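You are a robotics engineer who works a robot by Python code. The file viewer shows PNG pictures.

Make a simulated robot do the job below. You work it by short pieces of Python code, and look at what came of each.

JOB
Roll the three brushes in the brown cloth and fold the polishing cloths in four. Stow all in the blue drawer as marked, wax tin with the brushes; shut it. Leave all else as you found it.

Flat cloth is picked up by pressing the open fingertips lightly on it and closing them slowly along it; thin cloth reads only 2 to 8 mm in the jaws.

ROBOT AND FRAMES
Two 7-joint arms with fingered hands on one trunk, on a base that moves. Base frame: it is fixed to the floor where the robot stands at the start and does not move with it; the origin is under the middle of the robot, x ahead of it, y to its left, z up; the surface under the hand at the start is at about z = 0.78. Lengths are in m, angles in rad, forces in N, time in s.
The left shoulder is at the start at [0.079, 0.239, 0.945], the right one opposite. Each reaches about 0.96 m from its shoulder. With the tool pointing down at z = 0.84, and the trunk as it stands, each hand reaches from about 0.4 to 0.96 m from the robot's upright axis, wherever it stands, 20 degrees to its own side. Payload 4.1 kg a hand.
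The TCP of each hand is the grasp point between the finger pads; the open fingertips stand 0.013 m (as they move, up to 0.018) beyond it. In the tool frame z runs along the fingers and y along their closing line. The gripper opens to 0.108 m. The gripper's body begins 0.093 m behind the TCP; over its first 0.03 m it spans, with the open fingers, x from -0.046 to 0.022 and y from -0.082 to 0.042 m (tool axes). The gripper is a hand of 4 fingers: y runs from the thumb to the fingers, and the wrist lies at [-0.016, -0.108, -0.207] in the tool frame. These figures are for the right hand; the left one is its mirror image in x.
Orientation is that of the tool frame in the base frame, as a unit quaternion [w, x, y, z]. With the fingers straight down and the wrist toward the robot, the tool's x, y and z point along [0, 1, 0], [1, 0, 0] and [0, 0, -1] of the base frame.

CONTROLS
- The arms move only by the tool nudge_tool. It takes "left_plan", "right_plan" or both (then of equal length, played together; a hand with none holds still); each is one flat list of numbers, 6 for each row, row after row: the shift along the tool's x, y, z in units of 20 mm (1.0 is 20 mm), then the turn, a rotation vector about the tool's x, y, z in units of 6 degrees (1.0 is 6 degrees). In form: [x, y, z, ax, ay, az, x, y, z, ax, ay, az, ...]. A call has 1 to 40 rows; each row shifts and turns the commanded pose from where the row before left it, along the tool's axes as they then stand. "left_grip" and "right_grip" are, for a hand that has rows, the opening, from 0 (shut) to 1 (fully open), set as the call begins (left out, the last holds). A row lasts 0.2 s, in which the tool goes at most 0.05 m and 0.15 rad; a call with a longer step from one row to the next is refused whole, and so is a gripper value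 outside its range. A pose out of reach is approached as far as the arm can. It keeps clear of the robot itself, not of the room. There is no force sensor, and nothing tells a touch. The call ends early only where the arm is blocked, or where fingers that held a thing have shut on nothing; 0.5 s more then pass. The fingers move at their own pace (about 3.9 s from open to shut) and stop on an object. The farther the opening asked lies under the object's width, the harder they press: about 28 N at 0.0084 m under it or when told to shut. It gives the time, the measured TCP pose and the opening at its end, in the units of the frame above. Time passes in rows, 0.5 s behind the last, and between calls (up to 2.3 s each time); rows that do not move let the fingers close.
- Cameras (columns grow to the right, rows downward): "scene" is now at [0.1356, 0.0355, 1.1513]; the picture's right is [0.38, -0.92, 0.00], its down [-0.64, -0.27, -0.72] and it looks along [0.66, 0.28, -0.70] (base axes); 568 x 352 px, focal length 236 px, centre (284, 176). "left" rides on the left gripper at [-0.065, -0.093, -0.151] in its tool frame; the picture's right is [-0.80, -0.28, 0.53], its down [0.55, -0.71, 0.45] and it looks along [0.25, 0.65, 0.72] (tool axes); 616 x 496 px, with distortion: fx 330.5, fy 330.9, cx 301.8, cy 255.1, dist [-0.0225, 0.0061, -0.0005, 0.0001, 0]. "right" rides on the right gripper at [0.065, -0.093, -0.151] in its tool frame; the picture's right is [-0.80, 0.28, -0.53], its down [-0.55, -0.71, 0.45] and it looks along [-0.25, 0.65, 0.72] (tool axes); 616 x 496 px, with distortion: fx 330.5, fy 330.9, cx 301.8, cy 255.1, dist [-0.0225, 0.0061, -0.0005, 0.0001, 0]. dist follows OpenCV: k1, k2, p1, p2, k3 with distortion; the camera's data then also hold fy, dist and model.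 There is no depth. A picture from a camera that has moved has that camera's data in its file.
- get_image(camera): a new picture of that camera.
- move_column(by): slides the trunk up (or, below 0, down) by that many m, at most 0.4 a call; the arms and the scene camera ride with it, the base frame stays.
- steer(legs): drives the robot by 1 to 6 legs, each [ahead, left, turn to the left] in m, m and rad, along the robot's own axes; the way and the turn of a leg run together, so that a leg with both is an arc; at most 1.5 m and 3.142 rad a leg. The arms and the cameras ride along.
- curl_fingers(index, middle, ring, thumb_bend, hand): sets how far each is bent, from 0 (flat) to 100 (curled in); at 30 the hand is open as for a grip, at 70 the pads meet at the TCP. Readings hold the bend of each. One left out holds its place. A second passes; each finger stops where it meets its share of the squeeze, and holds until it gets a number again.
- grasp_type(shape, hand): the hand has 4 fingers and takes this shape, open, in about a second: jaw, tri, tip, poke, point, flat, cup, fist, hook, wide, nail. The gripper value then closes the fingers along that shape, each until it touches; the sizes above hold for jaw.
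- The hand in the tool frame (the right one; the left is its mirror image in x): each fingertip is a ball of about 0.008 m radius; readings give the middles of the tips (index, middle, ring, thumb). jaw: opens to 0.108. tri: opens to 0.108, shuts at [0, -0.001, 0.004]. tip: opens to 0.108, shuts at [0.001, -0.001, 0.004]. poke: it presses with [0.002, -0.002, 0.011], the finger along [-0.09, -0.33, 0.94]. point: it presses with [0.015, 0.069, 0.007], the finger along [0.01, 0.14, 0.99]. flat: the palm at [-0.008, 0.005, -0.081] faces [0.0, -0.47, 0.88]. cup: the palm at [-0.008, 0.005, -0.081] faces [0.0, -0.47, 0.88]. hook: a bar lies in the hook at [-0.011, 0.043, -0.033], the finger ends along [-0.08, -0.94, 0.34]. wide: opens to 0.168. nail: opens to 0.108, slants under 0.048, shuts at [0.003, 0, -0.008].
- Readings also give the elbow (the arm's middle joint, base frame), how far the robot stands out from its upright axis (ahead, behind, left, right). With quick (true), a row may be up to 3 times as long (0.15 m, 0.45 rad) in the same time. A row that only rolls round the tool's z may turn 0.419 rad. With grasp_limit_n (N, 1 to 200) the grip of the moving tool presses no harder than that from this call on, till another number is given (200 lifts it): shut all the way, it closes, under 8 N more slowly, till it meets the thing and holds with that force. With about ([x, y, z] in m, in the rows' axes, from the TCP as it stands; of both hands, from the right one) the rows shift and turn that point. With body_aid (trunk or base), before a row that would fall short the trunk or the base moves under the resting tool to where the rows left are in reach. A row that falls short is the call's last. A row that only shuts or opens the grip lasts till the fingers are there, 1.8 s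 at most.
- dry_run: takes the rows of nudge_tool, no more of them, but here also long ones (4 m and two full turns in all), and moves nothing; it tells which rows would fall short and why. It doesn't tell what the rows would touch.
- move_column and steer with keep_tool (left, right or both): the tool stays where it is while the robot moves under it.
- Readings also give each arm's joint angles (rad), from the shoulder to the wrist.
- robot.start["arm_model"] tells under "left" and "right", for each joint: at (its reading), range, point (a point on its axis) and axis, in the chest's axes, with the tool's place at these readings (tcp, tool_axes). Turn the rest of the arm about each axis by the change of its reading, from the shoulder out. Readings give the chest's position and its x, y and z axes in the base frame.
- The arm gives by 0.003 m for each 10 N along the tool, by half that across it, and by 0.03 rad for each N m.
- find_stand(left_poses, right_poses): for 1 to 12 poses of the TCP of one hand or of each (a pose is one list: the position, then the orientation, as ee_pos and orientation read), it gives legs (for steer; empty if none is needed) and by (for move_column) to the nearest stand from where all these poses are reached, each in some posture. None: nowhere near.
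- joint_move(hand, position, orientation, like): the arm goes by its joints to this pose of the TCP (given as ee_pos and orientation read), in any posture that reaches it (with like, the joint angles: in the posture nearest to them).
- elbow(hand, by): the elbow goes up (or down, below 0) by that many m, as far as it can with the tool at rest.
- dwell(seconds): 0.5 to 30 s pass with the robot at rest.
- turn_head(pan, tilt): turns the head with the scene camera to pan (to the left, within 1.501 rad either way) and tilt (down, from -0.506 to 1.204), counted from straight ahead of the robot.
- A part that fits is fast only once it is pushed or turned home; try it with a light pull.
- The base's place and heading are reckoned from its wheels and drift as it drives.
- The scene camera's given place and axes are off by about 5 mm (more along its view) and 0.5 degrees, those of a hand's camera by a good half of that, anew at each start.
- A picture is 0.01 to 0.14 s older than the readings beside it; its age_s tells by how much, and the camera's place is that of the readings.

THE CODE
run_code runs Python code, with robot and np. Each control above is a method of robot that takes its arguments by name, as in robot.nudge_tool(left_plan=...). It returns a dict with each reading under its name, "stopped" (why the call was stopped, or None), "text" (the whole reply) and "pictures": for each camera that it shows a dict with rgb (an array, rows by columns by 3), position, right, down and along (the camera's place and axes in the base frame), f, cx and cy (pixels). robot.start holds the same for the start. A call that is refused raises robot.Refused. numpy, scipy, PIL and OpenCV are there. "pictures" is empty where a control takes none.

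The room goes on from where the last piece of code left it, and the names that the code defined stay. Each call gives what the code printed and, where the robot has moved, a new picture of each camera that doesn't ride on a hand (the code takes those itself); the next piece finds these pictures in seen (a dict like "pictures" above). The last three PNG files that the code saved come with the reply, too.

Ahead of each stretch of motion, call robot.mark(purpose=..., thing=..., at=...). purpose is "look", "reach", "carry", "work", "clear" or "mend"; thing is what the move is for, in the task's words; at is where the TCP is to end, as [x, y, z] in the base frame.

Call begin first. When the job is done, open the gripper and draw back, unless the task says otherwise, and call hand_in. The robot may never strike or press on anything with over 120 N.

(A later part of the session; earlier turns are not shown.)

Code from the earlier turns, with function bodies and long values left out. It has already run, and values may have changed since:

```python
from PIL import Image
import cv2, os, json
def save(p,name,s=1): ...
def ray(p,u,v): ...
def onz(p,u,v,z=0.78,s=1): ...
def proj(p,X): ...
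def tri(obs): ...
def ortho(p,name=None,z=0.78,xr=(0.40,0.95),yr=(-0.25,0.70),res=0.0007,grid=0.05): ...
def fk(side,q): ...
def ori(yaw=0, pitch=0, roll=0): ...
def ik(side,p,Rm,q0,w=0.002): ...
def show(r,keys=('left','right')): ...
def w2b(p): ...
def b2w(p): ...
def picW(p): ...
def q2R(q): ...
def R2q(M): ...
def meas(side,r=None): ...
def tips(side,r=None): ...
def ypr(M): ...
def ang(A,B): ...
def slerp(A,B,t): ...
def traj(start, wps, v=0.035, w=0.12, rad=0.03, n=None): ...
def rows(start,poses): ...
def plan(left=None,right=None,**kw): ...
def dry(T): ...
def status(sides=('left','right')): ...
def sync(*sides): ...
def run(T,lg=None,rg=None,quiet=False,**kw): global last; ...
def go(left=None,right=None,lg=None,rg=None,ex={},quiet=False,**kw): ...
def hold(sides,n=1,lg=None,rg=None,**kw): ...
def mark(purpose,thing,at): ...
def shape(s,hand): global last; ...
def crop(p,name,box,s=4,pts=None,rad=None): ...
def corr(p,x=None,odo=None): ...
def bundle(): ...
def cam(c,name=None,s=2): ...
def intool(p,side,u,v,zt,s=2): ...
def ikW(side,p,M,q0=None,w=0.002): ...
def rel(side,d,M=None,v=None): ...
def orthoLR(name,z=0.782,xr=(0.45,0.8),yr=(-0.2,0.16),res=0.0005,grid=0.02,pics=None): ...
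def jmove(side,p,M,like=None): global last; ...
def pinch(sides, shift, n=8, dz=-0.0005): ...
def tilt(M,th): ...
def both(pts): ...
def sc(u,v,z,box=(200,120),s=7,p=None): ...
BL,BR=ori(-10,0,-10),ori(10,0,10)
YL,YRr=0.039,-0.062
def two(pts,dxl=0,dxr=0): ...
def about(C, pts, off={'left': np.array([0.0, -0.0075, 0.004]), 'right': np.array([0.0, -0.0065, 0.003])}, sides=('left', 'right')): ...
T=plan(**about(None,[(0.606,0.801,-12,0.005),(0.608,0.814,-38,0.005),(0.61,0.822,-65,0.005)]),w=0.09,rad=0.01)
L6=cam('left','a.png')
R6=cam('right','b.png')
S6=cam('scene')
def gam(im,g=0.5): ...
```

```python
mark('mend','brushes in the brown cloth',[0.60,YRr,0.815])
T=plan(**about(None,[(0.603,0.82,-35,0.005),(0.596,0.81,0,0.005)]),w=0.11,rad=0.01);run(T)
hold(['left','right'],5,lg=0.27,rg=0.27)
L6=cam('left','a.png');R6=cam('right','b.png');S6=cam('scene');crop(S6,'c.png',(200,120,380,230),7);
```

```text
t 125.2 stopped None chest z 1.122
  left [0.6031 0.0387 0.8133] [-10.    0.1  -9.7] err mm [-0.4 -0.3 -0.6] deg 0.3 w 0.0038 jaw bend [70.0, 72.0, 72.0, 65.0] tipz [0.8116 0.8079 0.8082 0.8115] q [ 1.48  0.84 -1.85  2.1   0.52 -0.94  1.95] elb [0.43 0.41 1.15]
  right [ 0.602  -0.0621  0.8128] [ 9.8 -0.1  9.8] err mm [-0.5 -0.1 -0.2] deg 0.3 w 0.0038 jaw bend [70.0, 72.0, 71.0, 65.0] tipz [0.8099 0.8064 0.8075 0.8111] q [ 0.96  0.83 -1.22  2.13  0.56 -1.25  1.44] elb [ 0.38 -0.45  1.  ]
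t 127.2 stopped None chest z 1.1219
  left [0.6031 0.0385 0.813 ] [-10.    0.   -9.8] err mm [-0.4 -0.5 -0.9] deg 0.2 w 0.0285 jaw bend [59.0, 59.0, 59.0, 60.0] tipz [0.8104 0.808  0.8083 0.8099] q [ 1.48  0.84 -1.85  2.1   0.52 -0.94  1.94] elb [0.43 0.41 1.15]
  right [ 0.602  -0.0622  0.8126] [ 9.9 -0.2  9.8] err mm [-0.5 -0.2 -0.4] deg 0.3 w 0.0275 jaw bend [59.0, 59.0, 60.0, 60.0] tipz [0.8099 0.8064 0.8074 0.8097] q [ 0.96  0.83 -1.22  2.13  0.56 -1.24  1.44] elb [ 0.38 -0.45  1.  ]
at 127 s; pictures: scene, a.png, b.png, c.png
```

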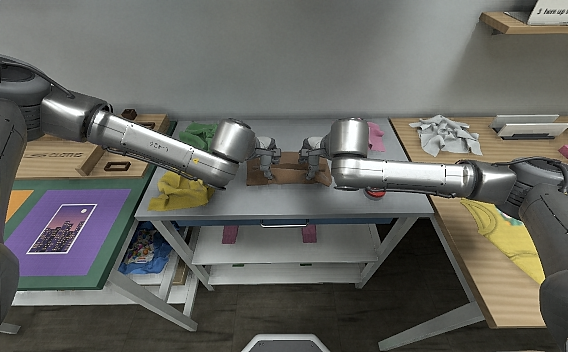

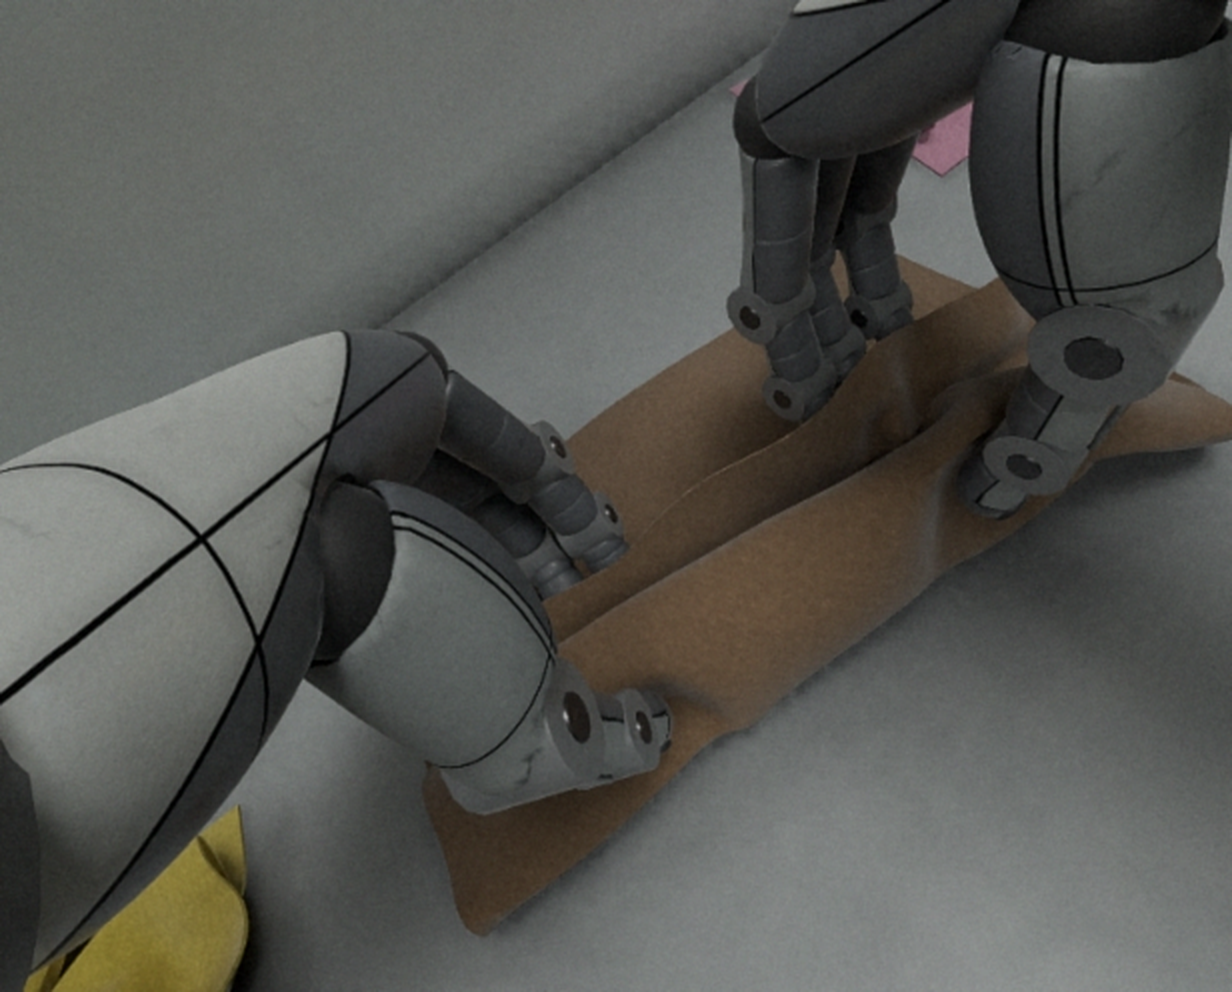

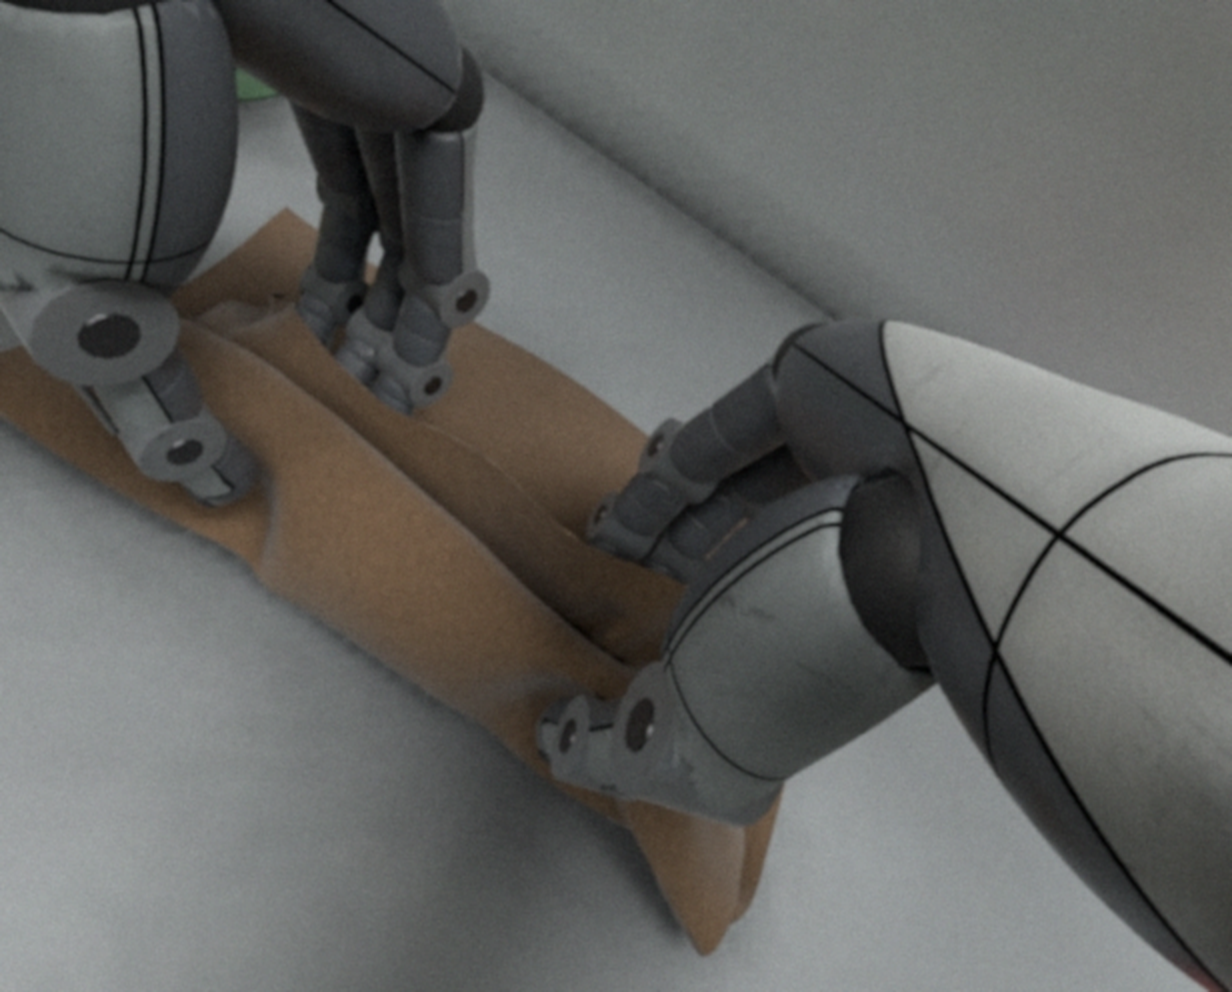

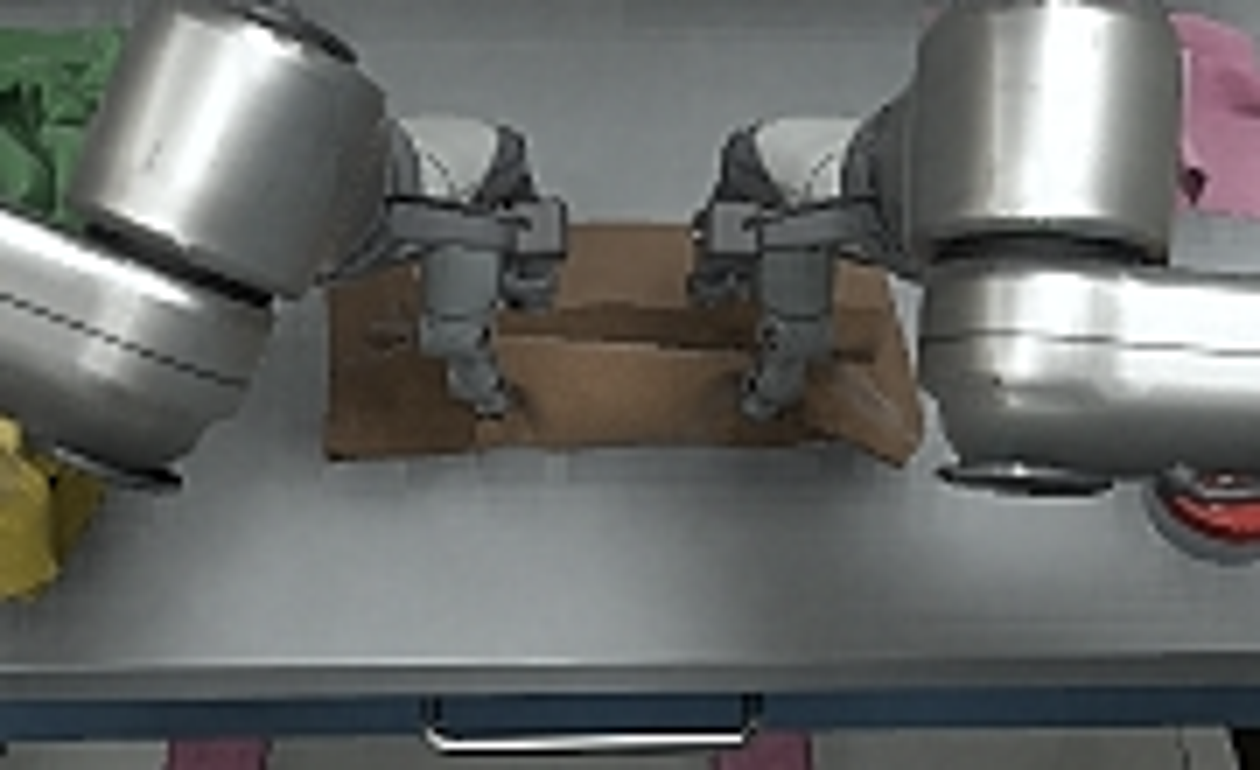

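```python
def curve_hit(pa,ua,va,pb_,poly,sa=2,sb=2):
    # point on ray a whose picture in b lies on the polyline
    o,d=ray(pa,(ua+0.5)/sa-0.5,(va+0.5)/sa-0.5);ts=np.linspace(0.08,0.95,2000);X=o+ts[:,None]*d
    uv=proj(pb_,X);poly=(np.array(poly,float)+0.5)/sb-0.5
    Q=np.vstack([np.linspace(poly[i],poly[i+1],60) for i in range(len(poly)-1)])
    D=np.linalg.norm(uv[:,None]-Q[None],axis=2).min(1);k=D.argmin();return X[k].round(4),round(D[k],2)
def S7(pts,box=(200,120),s=7): return [((u+0.5)/s-0.5+box[0],(v+0.5)/s-0.5+box[1]) for u,v in pts]
hemS=S7([(500,318),(560,312),(620,304),(680,308),(745,314)]);topS=S7([(500,335),(560,337),(620,341),(690,347),(745,350)])
for u,v in [(660,512),(730,468),(790,435)]: print('hem L',curve_hit(L6,u,v,S6,hemS,2,1))
for u,v in [(430,424),(490,465),(560,525)]: print('hem R',curve_hit(R6,u,v,S6,hemS,2,1))
for u,v in [(660,580),(760,525),(850,477)]: print('top L',curve_hit(L6,u,v,S6,topS,2,1))
for u,v in [(340,418),(440,500),(530,590)]: print('top R',curve_hit(R6,u,v,S6,topS,2,1))
print(tips('left').round(4),tips('right').round(4))
```

```text
hem L (array([0.6436, 0.0043, 0.7975]), np.float64(0.01))
hem L (array([ 0.6269, -0.0187,  0.8161]), np.float64(0.02))
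hem L (array([ 0.6198, -0.0363,  0.8214]), np.float64(0.02))
hem R (array([0.6379, 0.0188, 0.801 ]), np.float64(0.01))
hem R (array([ 0.6185, -0.0096,  0.8258]), np.float64(0.02))
hem R (array([ 0.615 , -0.0344,  0.8266]), np.float64(0.01))
top L (array([0.6107, 0.0173, 0.814 ]), np.float64(0.03))
top L (array([ 0.6039, -0.0133,  0.8176]), np.float64(0.06))
top L (array([ 0.5975, -0.0385,  0.8212]), np.float64(0.02))
top R (array([0.609 , 0.0311, 0.8166]), np.float64(0.03))
top R (array([ 0.6062, -0.0042,  0.8164]), np.float64(0.01))
top R (array([ 0.5945, -0.038 ,  0.8244]), np.float64(0.05))
[[0.6229 0.026  0.8104]
 [0.6254 0.0433 0.808 ]
 [0.6304 0.061  0.8083]
 [0.5796 0.0431 0.8099]] [[ 0.6215 -0.0494  0.8099]
 [ 0.6252 -0.0671  0.8064]
 [ 0.6284 -0.086   0.8074]
 [ 0.5785 -0.0663  0.8097]]
at 127 s; pictures: none, as the robot has not moved
```

```python
mark('mend','edge of the brown cloth',[0.62,YRr,0.815])
go(**two([(0.603,0.834,0,0.008)],dxl=0.002),quiet=True)
go(**two([(0.6185,0.836,0,0.004),(0.6185,0.8145,0,0.006)],dxl=0.004),lg=0.13,rg=0.13,rad=0.004)
L6=cam('left','a.png');R6=cam('right','b.png')
```

```text
t 130.4 stopped None chest z 1.1229
  left [0.6218 0.0382 0.8136] [-10.    0.   -9.8] err mm [-0.7 -0.8 -0.9] deg 0.2 w 0.0147 jaw bend [66.0, 65.0, 65.0, 65.0] tipz [0.8113 0.8079 0.8089 0.8105] q [ 1.48  0.83 -1.85  2.05  0.55 -0.9   1.92] elb [0.44 0.41 1.16]
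  right [ 0.6184 -0.0616  0.8143] [ 9.9 -0.2  9.8] err mm [-0.1  0.4 -0.2] deg 0.3 w 0.0141 jaw bend [65.0, 65.0, 65.0, 65.0] tipz [0.8112 0.8087 0.8094 0.811 ] q [ 0.98  0.82 -1.22  2.08  0.58 -1.22  1.42] elb [ 0.38 -0.44  1.  ]
at 131 s; pictures: scene, a.png, b.png
```

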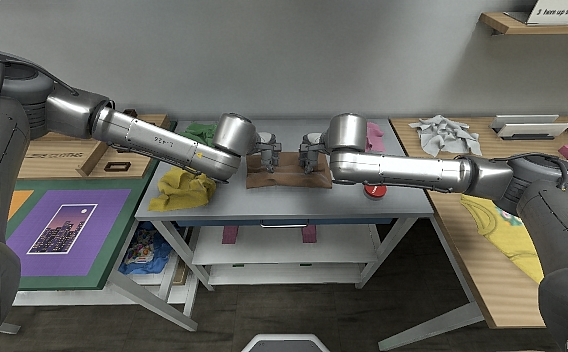

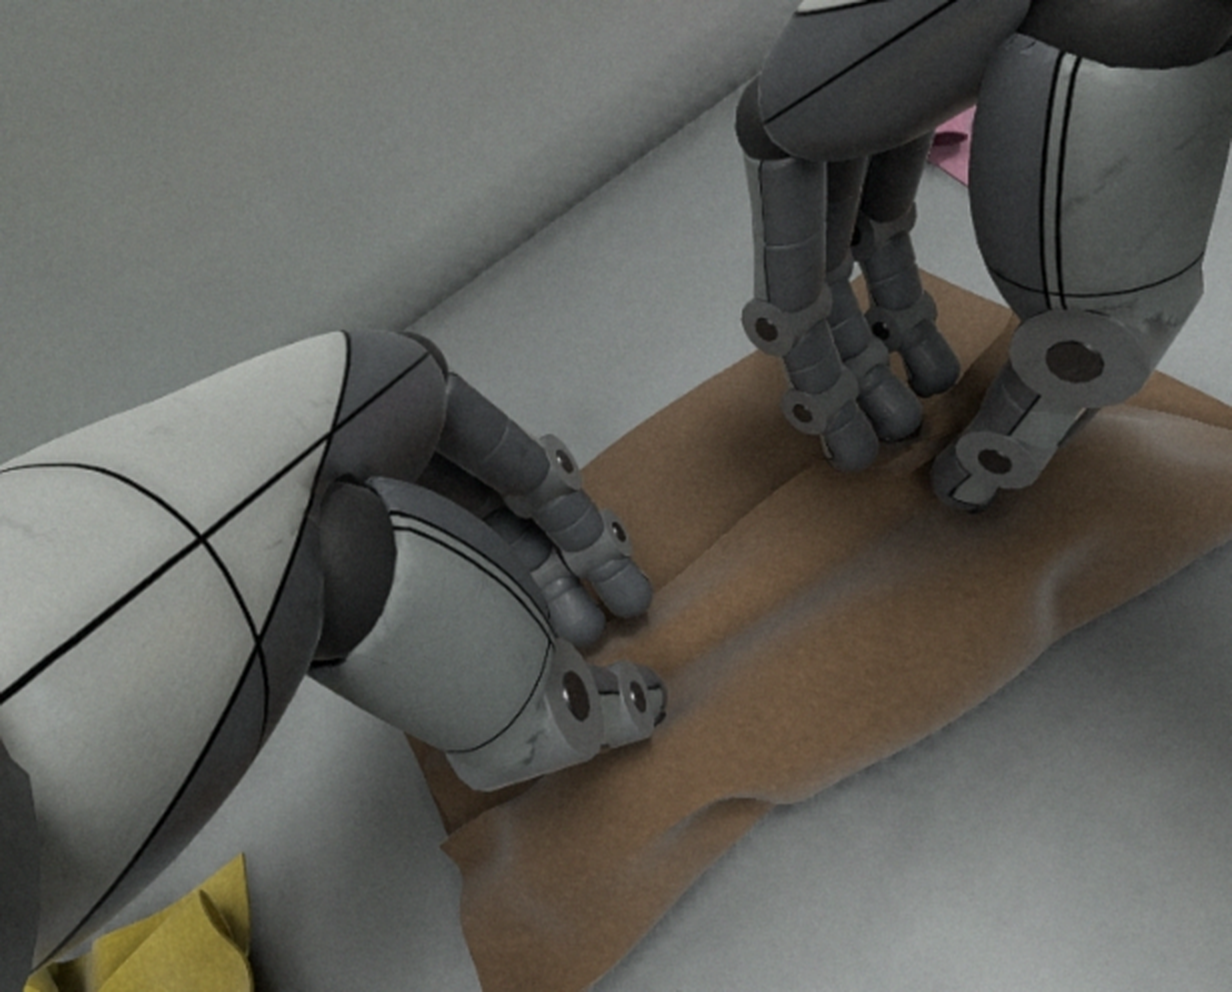

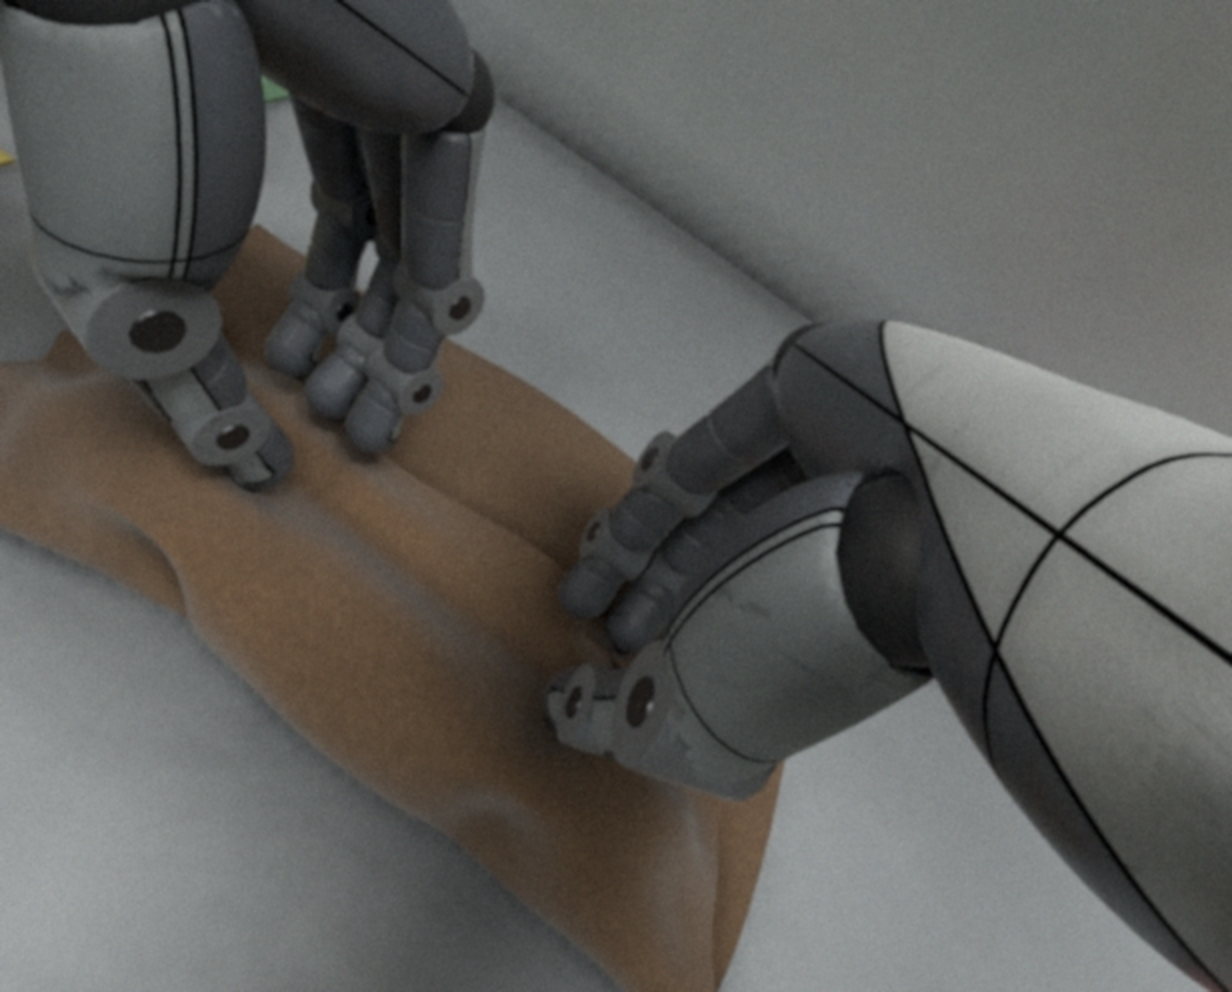

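```python
La,Ra=L6,R6
YL,YRr=0.055,-0.078
mark('mend','edge of the brown cloth',[0.675,YRr,0.835])
go(**two([(0.625,0.83,-5,0.008),(0.675,0.838,-35,0.012)]),lg=0.25,rg=0.25,rad=0.01)
L6=cam('left','a.png');R6=cam('right','b.png');S6=cam('scene');crop(S6,'c.png',(200,120,380,230),7);
```

```text
t 132.6 stopped None chest z 1.122
  left [0.6751 0.0542 0.8369] [-12.1 -34.4 -17.1] err mm [ 0.1 -0.8 -1.1] deg 0.2 w 0.0262 jaw bend [60.0, 60.0, 60.0, 61.0] tipz [0.8242 0.8199 0.8177 0.8452] q [ 1.63  0.66 -1.75  1.43  1.95 -0.96  0.91] elb [0.46 0.33 1.19]
  right [ 0.6753 -0.0777  0.8379] [ 12.3 -34.7  17.1] err mm [ 0.3  0.3 -0.1] deg 0.3 w 0.0262 jaw bend [60.0, 60.0, 60.0, 60.0] tipz [0.8252 0.8203 0.8183 0.8473] q [ 1.25  0.68 -1.13  1.46  1.52 -1.37  0.94] elb [ 0.44 -0.37  1.07]
at 133 s; pictures: scene, a.png, b.png, c.png
```

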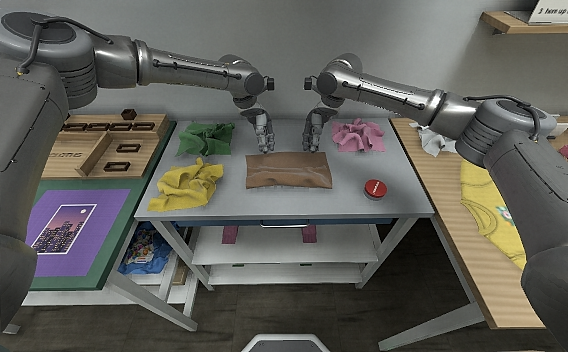

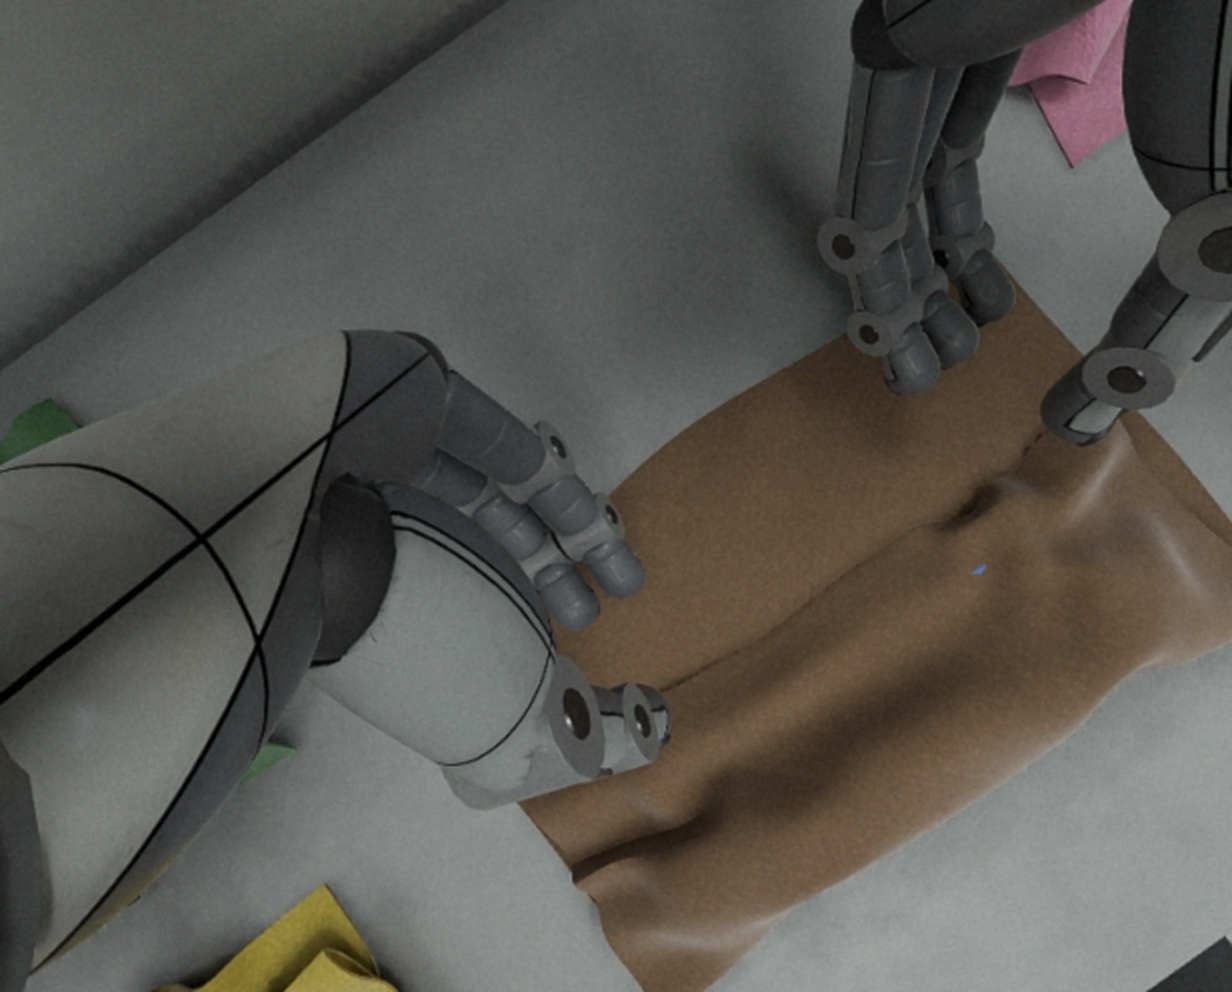

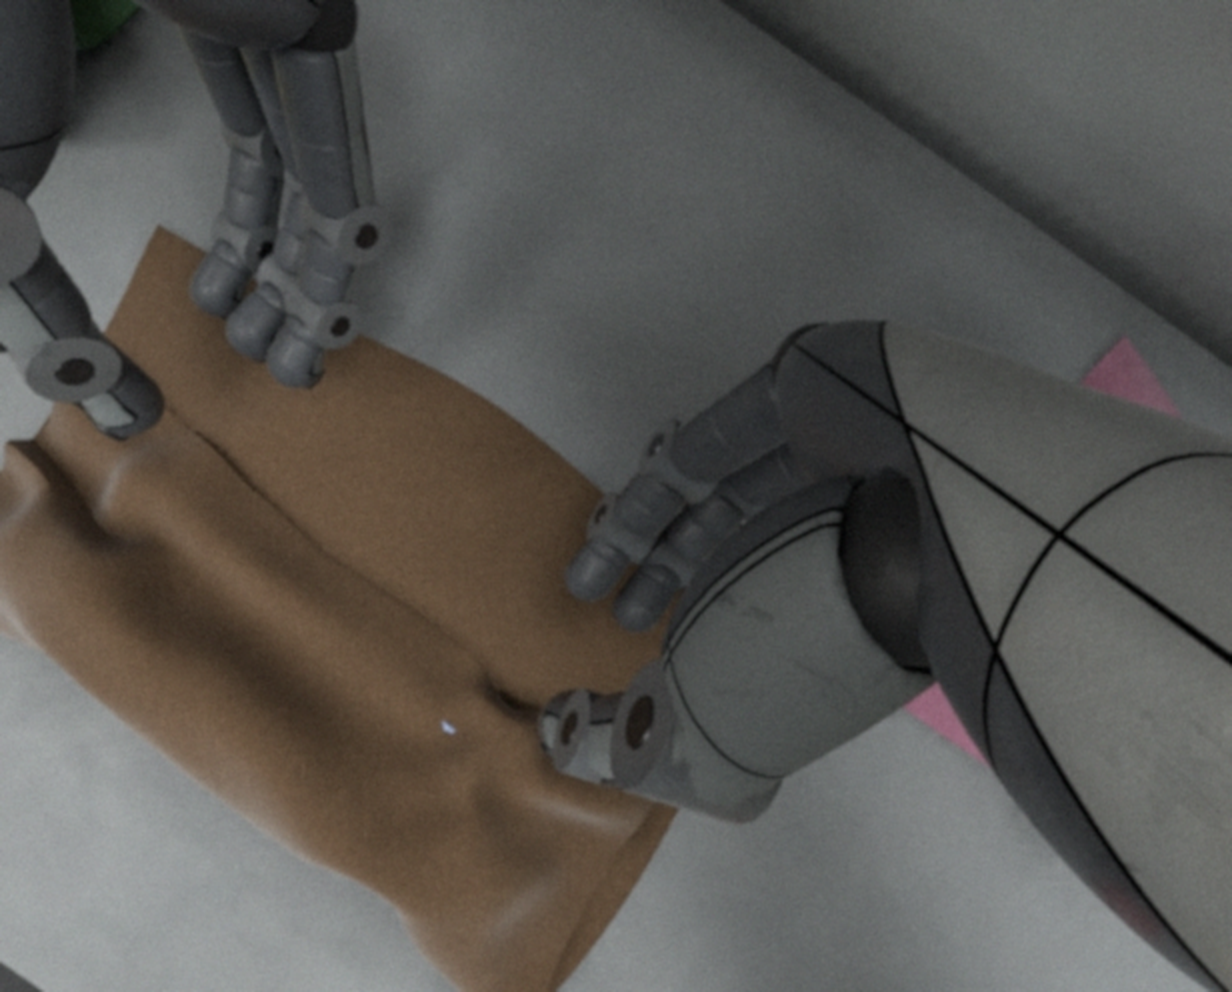

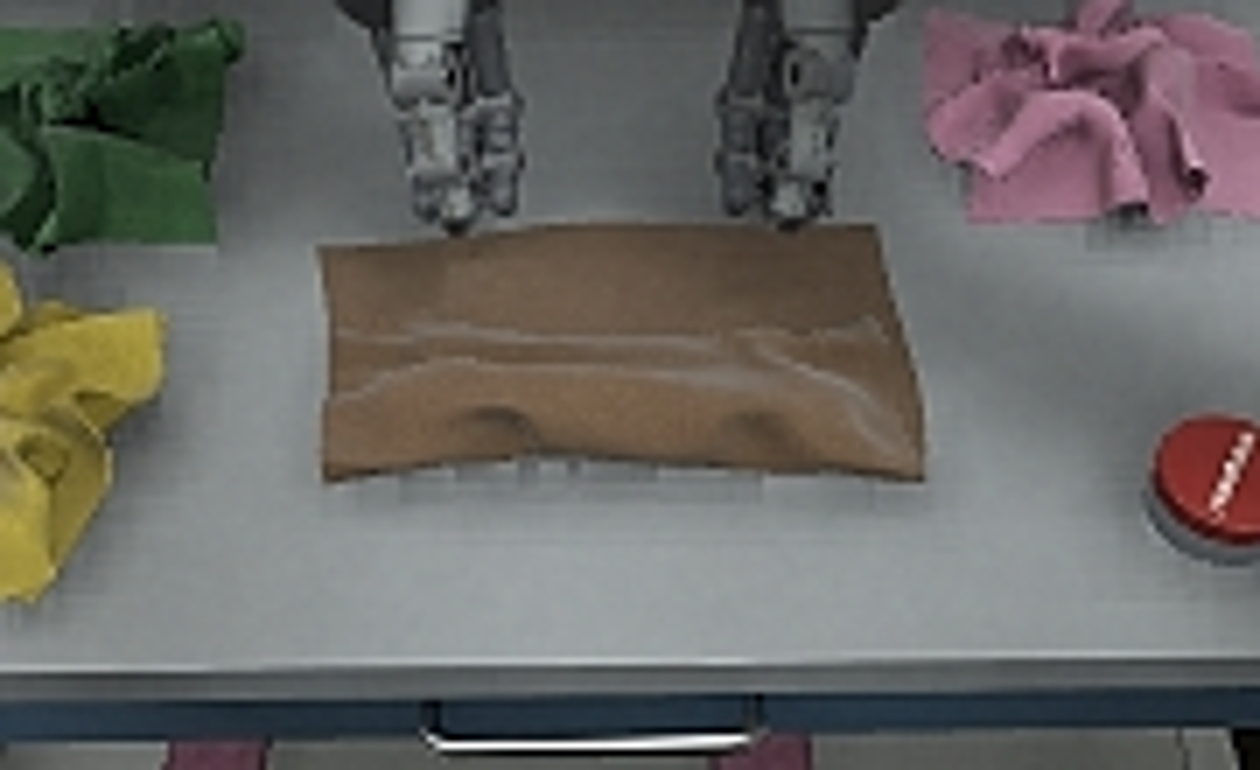

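```python
orthoLR('o1.png',z=0.79,xr=(0.53,0.74),yr=(-0.18,0.16),res=0.0004)
print('blue spot',tri([(L6,980,570,2),(R6,447,727,2)]))
edgeL=[(668,690),(740,652),(830,585),(930,524)];edgeR=[(200,436),(260,492),(330,555),(440,630),(488,675)]
for u,v in [(680,568),(740,520),(790,480)]: print('edge',curve_hit(La,u,v,L6,edgeL))
for u,v in [(420,480),(480,512),(540,545)]: print('edge',curve_hit(Ra,u,v,R6,edgeR))
```

```text
blue spot (array([ 0.6215, -0.0567,  0.7926]), [0.0006, 0.0006])
edge (array([0.6456, 0.0093, 0.7891]), np.float64(0.29))
edge (array([ 0.6462, -0.0157,  0.7905]), np.float64(0.22))
edge (array([ 0.6454, -0.0358,  0.7936]), np.float64(0.36))
edge (array([0.6438, 0.0126, 0.7877]), np.float64(0.33))
edge (array([ 0.6444, -0.0096,  0.7917]), np.float64(0.06))
edge (array([ 0.6453, -0.0315,  0.7947]), np.float64(0.5))
at 133 s; pictures: o1.png
```

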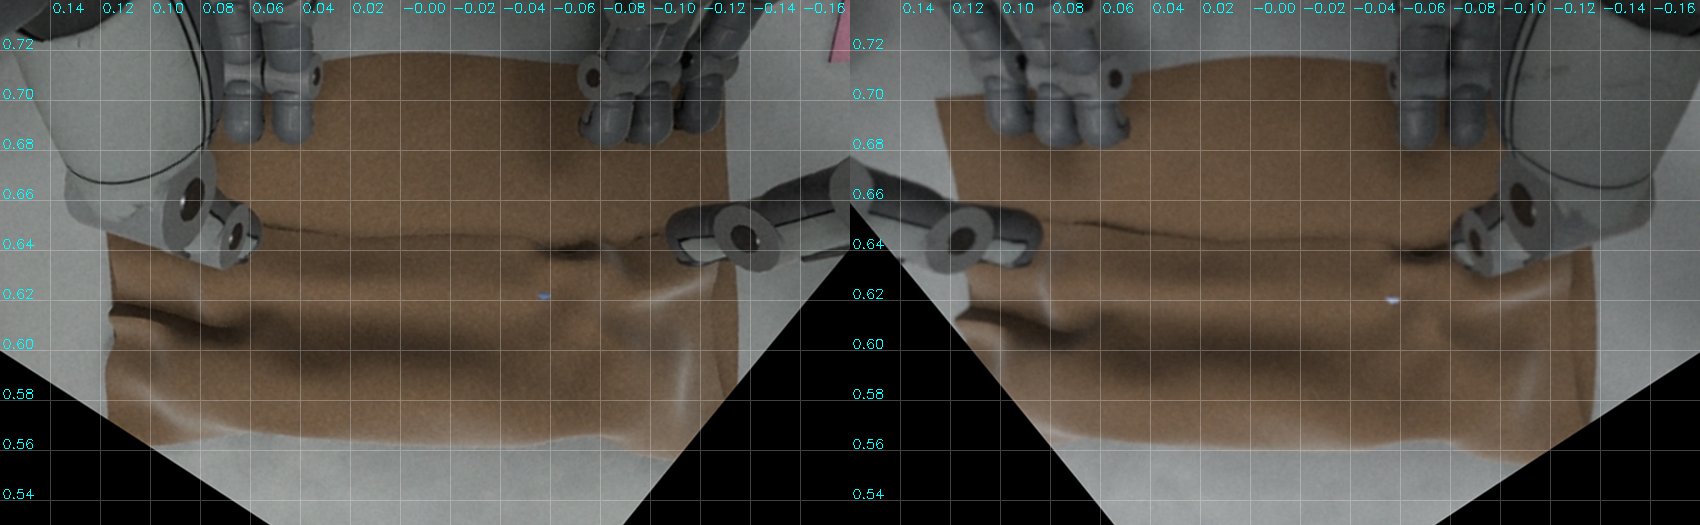

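```python
for z in [0.795,0.80,0.805,0.81,0.815]: print(z,sc(620,372,z),sc(470,362,z),sc(780,385,z),onz(La,790,615,z,2).round(3))
def stereo(pa,pb_,xr,yr,zs,res=0.002,win=9):
    xs=np.arange(xr[1],xr[0],-res/3);ys=np.arange(yr[1],yr[0],-res/3);Y,X=np.meshgrid(ys,xs);cost=[]
    def hp(p):
        g=cv2.GaussianBlur(p['rgb'].astype(np.float32).mean(2),(0,0),1.2);g=np.log(g+5);return g-cv2.GaussianBlur(g,(0,0),12)
    A,B=hp(pa),hp(pb_)
    for z in zs:
        Pn=np.stack([X,Y,np.full_like(X,z)],-1);ua=proj(pa,Pn).astype(np.float32);ub=proj(pb_,Pn).astype(np.float32)
        a=cv2.remap(A,ua[...,0],ua[...,1],1);b=cv2.remap(B,ub[...,0],ub[...,1],1);cost.append(cv2.GaussianBlur(np.abs(a-b),(0,0),win))
    return xs,ys,np.array(zs)[np.argmin(cost,0)]
xs,ys,H=stereo(L6,R6,(0.54,0.68),(-0.15,0.13),np.arange(0.78,0.825,0.001))
Image.fromarray(cv2.resize(cv2.applyColorMap(((H-0.78)/0.045*255).astype(np.uint8),cv2.COLORMAP_JET)[...,::-1],None,fx=3,fy=3)).save('a.png')
```

```text
0.795 [ 0.6079 -0.0087  0.795 ] [0.6146 0.0566 0.795 ] [ 0.5995 -0.0774  0.795 ] [ 0.607 -0.007  0.795]
0.8 [ 0.6034 -0.0086  0.8   ] [0.6101 0.0561 0.8   ] [ 0.5951 -0.0767  0.8   ] [ 0.605 -0.007  0.8  ]
0.805 [ 0.599  -0.0085  0.805 ] [0.6056 0.0556 0.805 ] [ 0.5907 -0.0759  0.805 ] [ 0.603 -0.006  0.805]
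0.81 [ 0.5945 -0.0084  0.81  ] [0.6011 0.0551 0.81  ] [ 0.5863 -0.0752  0.81  ] [ 0.6   -0.005  0.81 ]
0.815 [ 0.5901 -0.0083  0.815 ] [0.5966 0.0546 0.815 ] [ 0.582  -0.0744  0.815 ] [ 0.598 -0.005  0.815]
at 133 s; pictures: a.png
```

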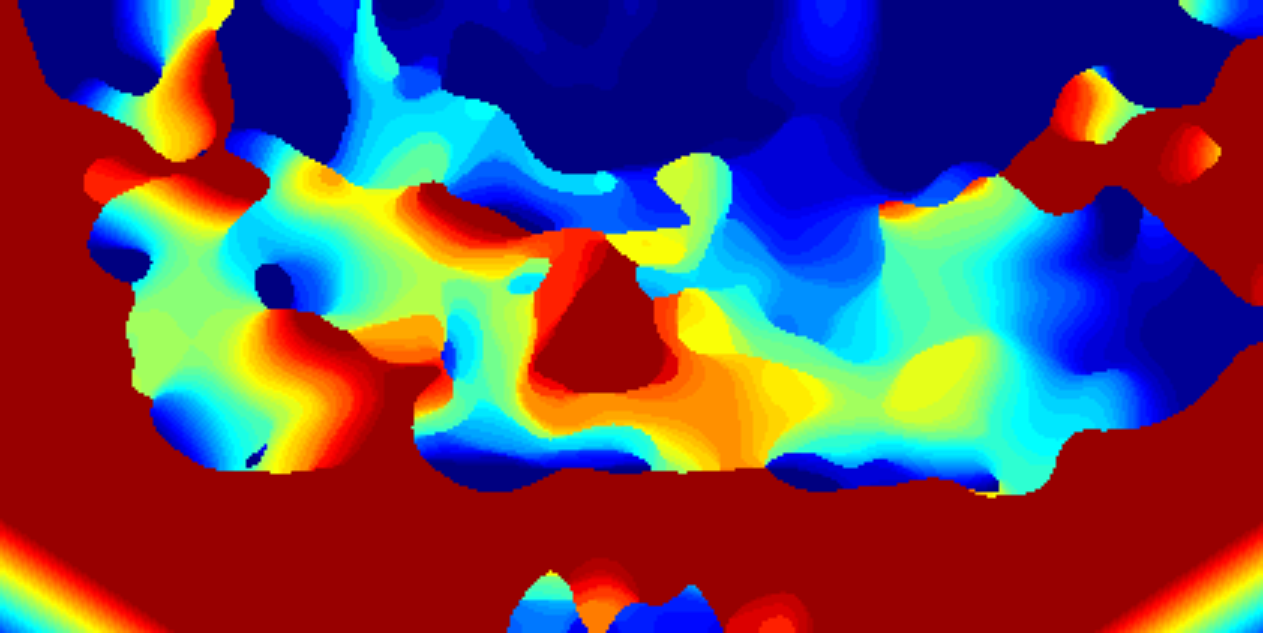

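```python
mark('mend','near flap of the brown cloth',[0.535,YRr,0.81])
go(**two([(0.595,0.842,0,0.02),(0.586,0.808,3,0.008)],dxl=0.006),lg=0.38,rg=0.38,rad=0.015,quiet=True)
hold(['left','right'],8,lg=0,rg=0,grasp_limit_n=20)
go(**two([(0.575,0.82,5,0.006),(0.55,0.82,8,0.008)],dxl=0.003),rad=0.01)
L6=cam('left','a.png');R6=cam('right','b.png');S6=cam('scene');crop(S6,'c.png',(200,120,380,230),7);
```

```text
t 139.4 stopped None chest z 1.1218
  left [0.5914 0.0542 0.8078] [-10.    2.9  -9.2] err mm [-0.6 -0.8 -0.2] deg 0.3 w 0.0 jaw bend [68.0, 71.0, 71.0, 70.0] tipz [0.8042 0.8004 0.803  0.8034] q [ 1.5   0.87 -1.95  2.15  0.37 -0.94  2.06] elb [0.43 0.42 1.16]
  right [ 0.5849 -0.0781  0.8081] [10.   3.   9.4] err mm [-1.1 -0.1  0.1] deg 0.1 w 0.0 jaw bend [70.0, 71.0, 72.0, 70.0] tipz [0.8047 0.8007 0.804  0.8025] q [ 0.92  0.89 -1.26  2.2   0.44 -1.22  1.49] elb [ 0.36 -0.47  1.  ]
t 141.5 stopped None chest z 1.1211
  left [0.5527 0.0544 0.8193] [-10.    7.8  -8.4] err mm [-0.3 -0.6 -0.7] deg 0.3 w 0.0 jaw bend [68.0, 71.0, 71.0, 70.0] tipz [0.8163 0.813  0.8151 0.8144] q [ 1.47  0.89 -1.97  2.29  0.22 -1.11  2.14] elb [0.43 0.43 1.15]
  right [ 0.5491 -0.0782  0.8198] [10.   7.8  8.7] err mm [-0.9 -0.2 -0.2] deg 0.2 w 0.0 jaw bend [70.0, 71.0, 72.0, 70.0] tipz [0.8167 0.8128 0.8161 0.8134] q [ 0.87  0.9  -1.29  2.33  0.28 -1.31  1.56] elb [ 0.35 -0.48  0.99]
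at 142 s; pictures: scene, a.png, b.png, c.png
```

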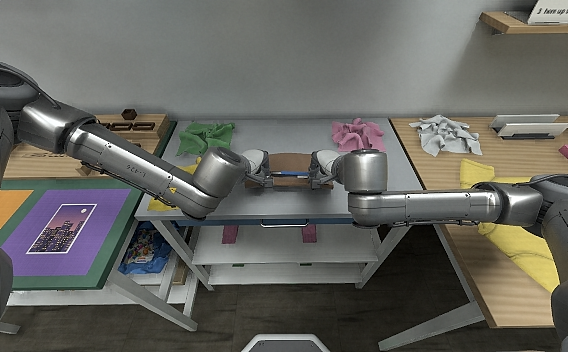

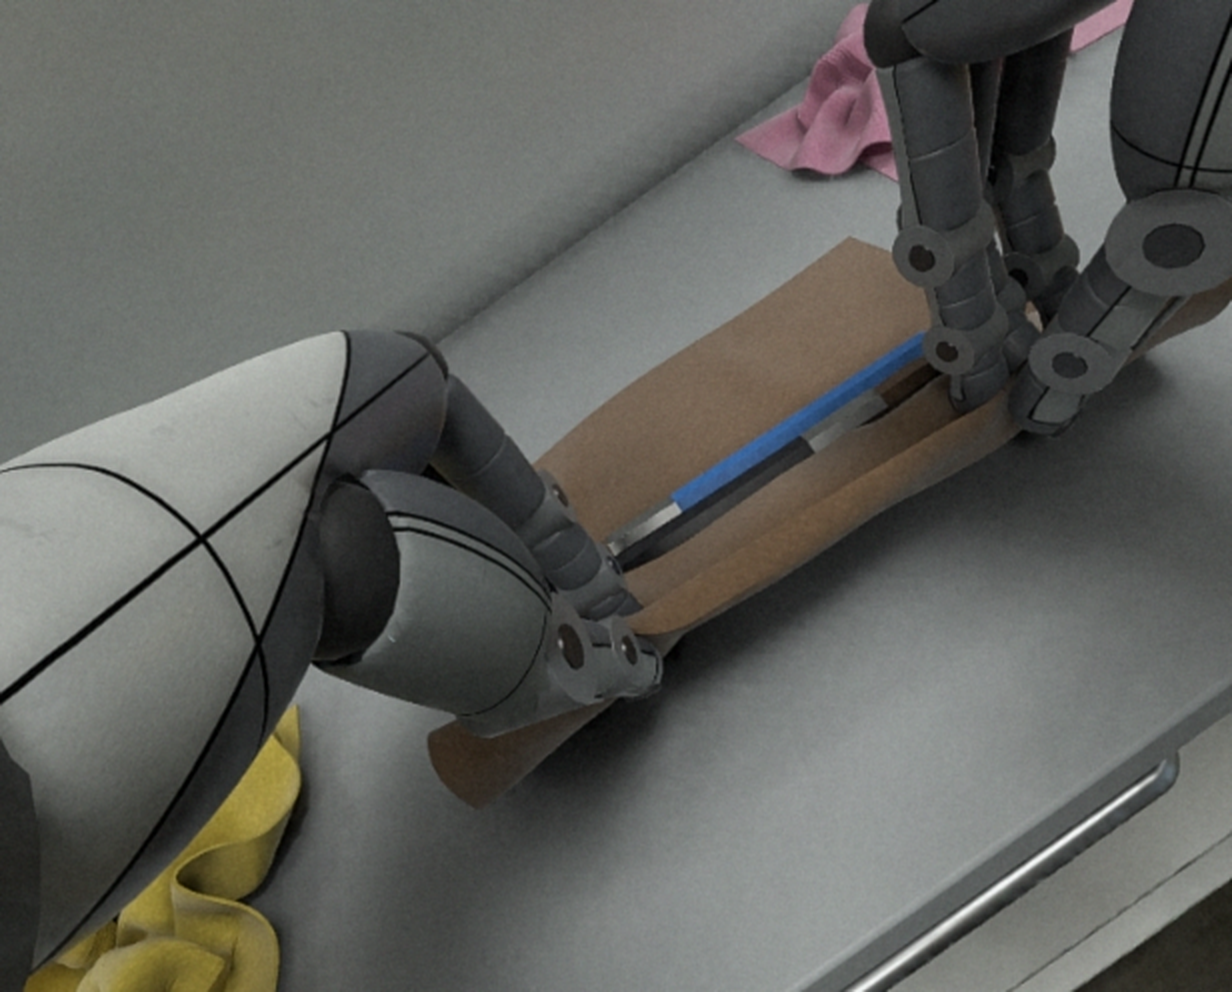

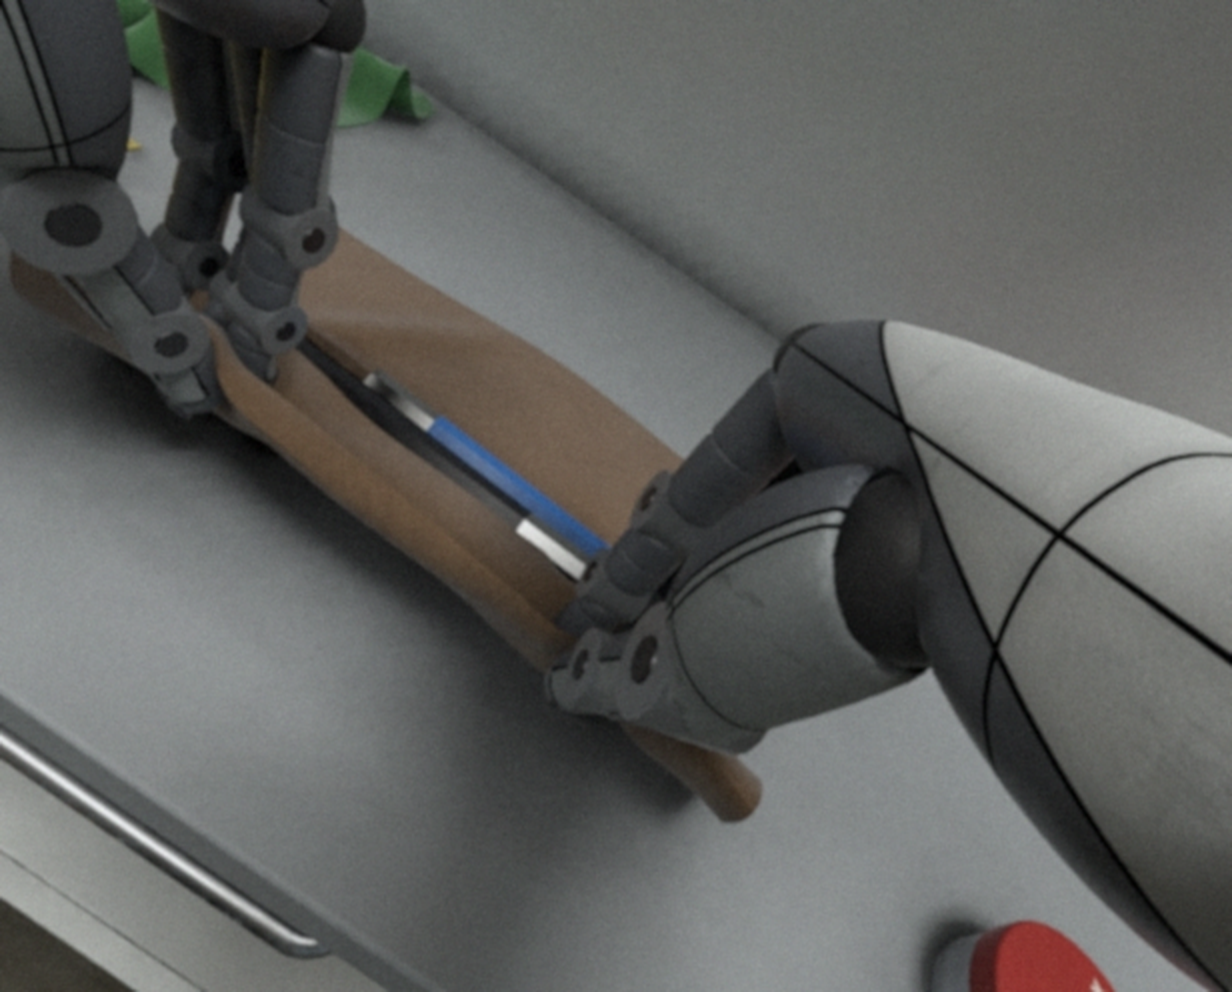

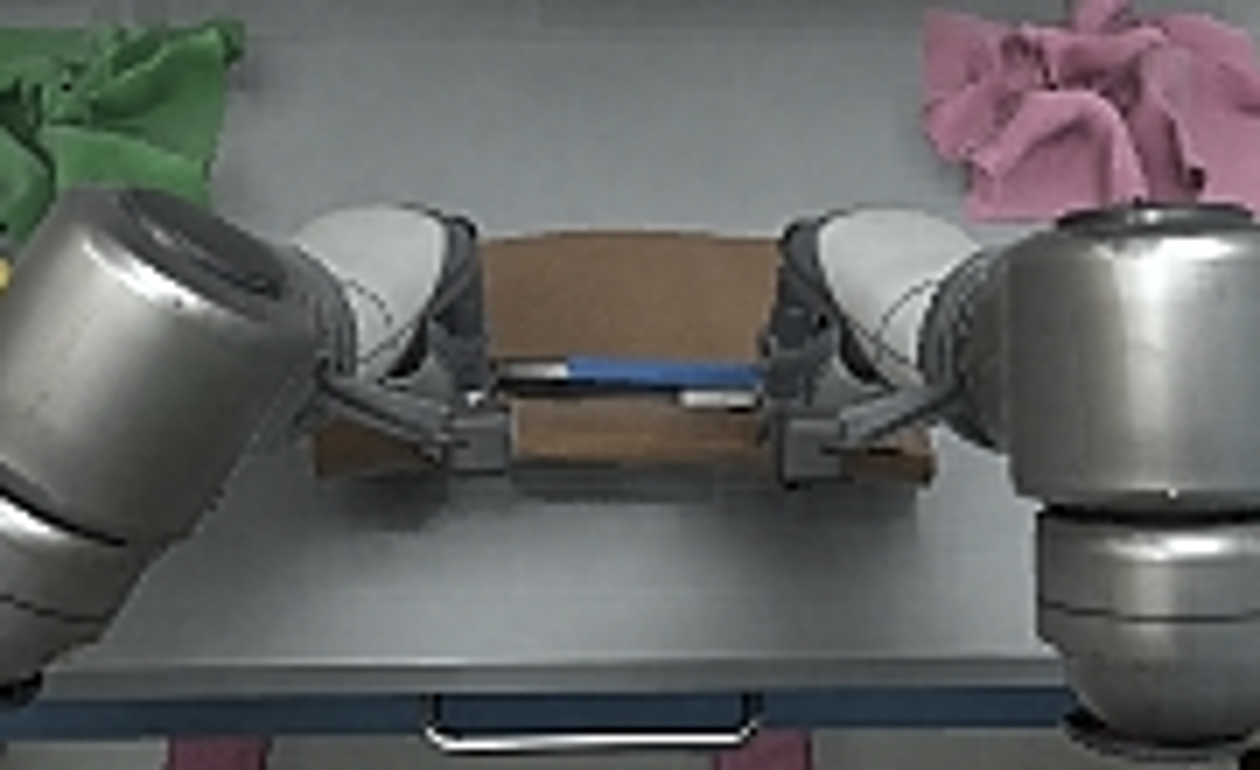

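```python
T=plan(**two([(0.535,0.812,10,0.006),(0.522,0.80,10,0.006)],dxl=0.003),rad=0.01);dry(T);run(T)
L6=cam('left','a.png');R6=cam('right','b.png');S6=cam('scene')
orthoLR('o1.png',z=0.7885,xr=(0.48,0.74),yr=(-0.18,0.16),res=0.0004)
```

```text
DRY 6 rows: every row is in reach
left fingertips at the last pose, as now bent (base frame): [[0.613, 0.296, 0.796], [0.61, 0.308, 0.794], [0.61, 0.326, 0.795], [0.599, 0.299, 0.795]]
right fingertips at the last pose, as now bent (base frame): [[0.617, 0.175, 0.797], [0.62, 0.159, 0.793], [0.622, 0.141, 0.796], [0.605, 0.167, 0.793]]
t 143.2 stopped None chest z 1.1236
  left [0.525  0.054  0.7996] [-10.    9.7  -7.9] err mm [-0.  -1.  -0.4] deg 0.4 w 0.0 jaw bend [68.0, 71.0, 71.0, 70.0] tipz [0.7968 0.7935 0.7956 0.7945] q [ 1.4   0.86 -2.    2.33  0.09 -1.22  2.18] elb [0.43 0.43 1.12]
  right [ 0.5211 -0.0782  0.7997] [10.   9.7  8.3] err mm [-0.9 -0.2 -0.3] deg 0.2 w 0.0 jaw bend [70.0, 71.0, 72.0, 70.0] tipz [0.7967 0.7929 0.7962 0.7929] q [ 0.78  0.89 -1.33  2.37  0.12 -1.34  1.58] elb [ 0.33 -0.48  0.96]
at 143 s; pictures: scene, a.png, b.png, o1.png
```

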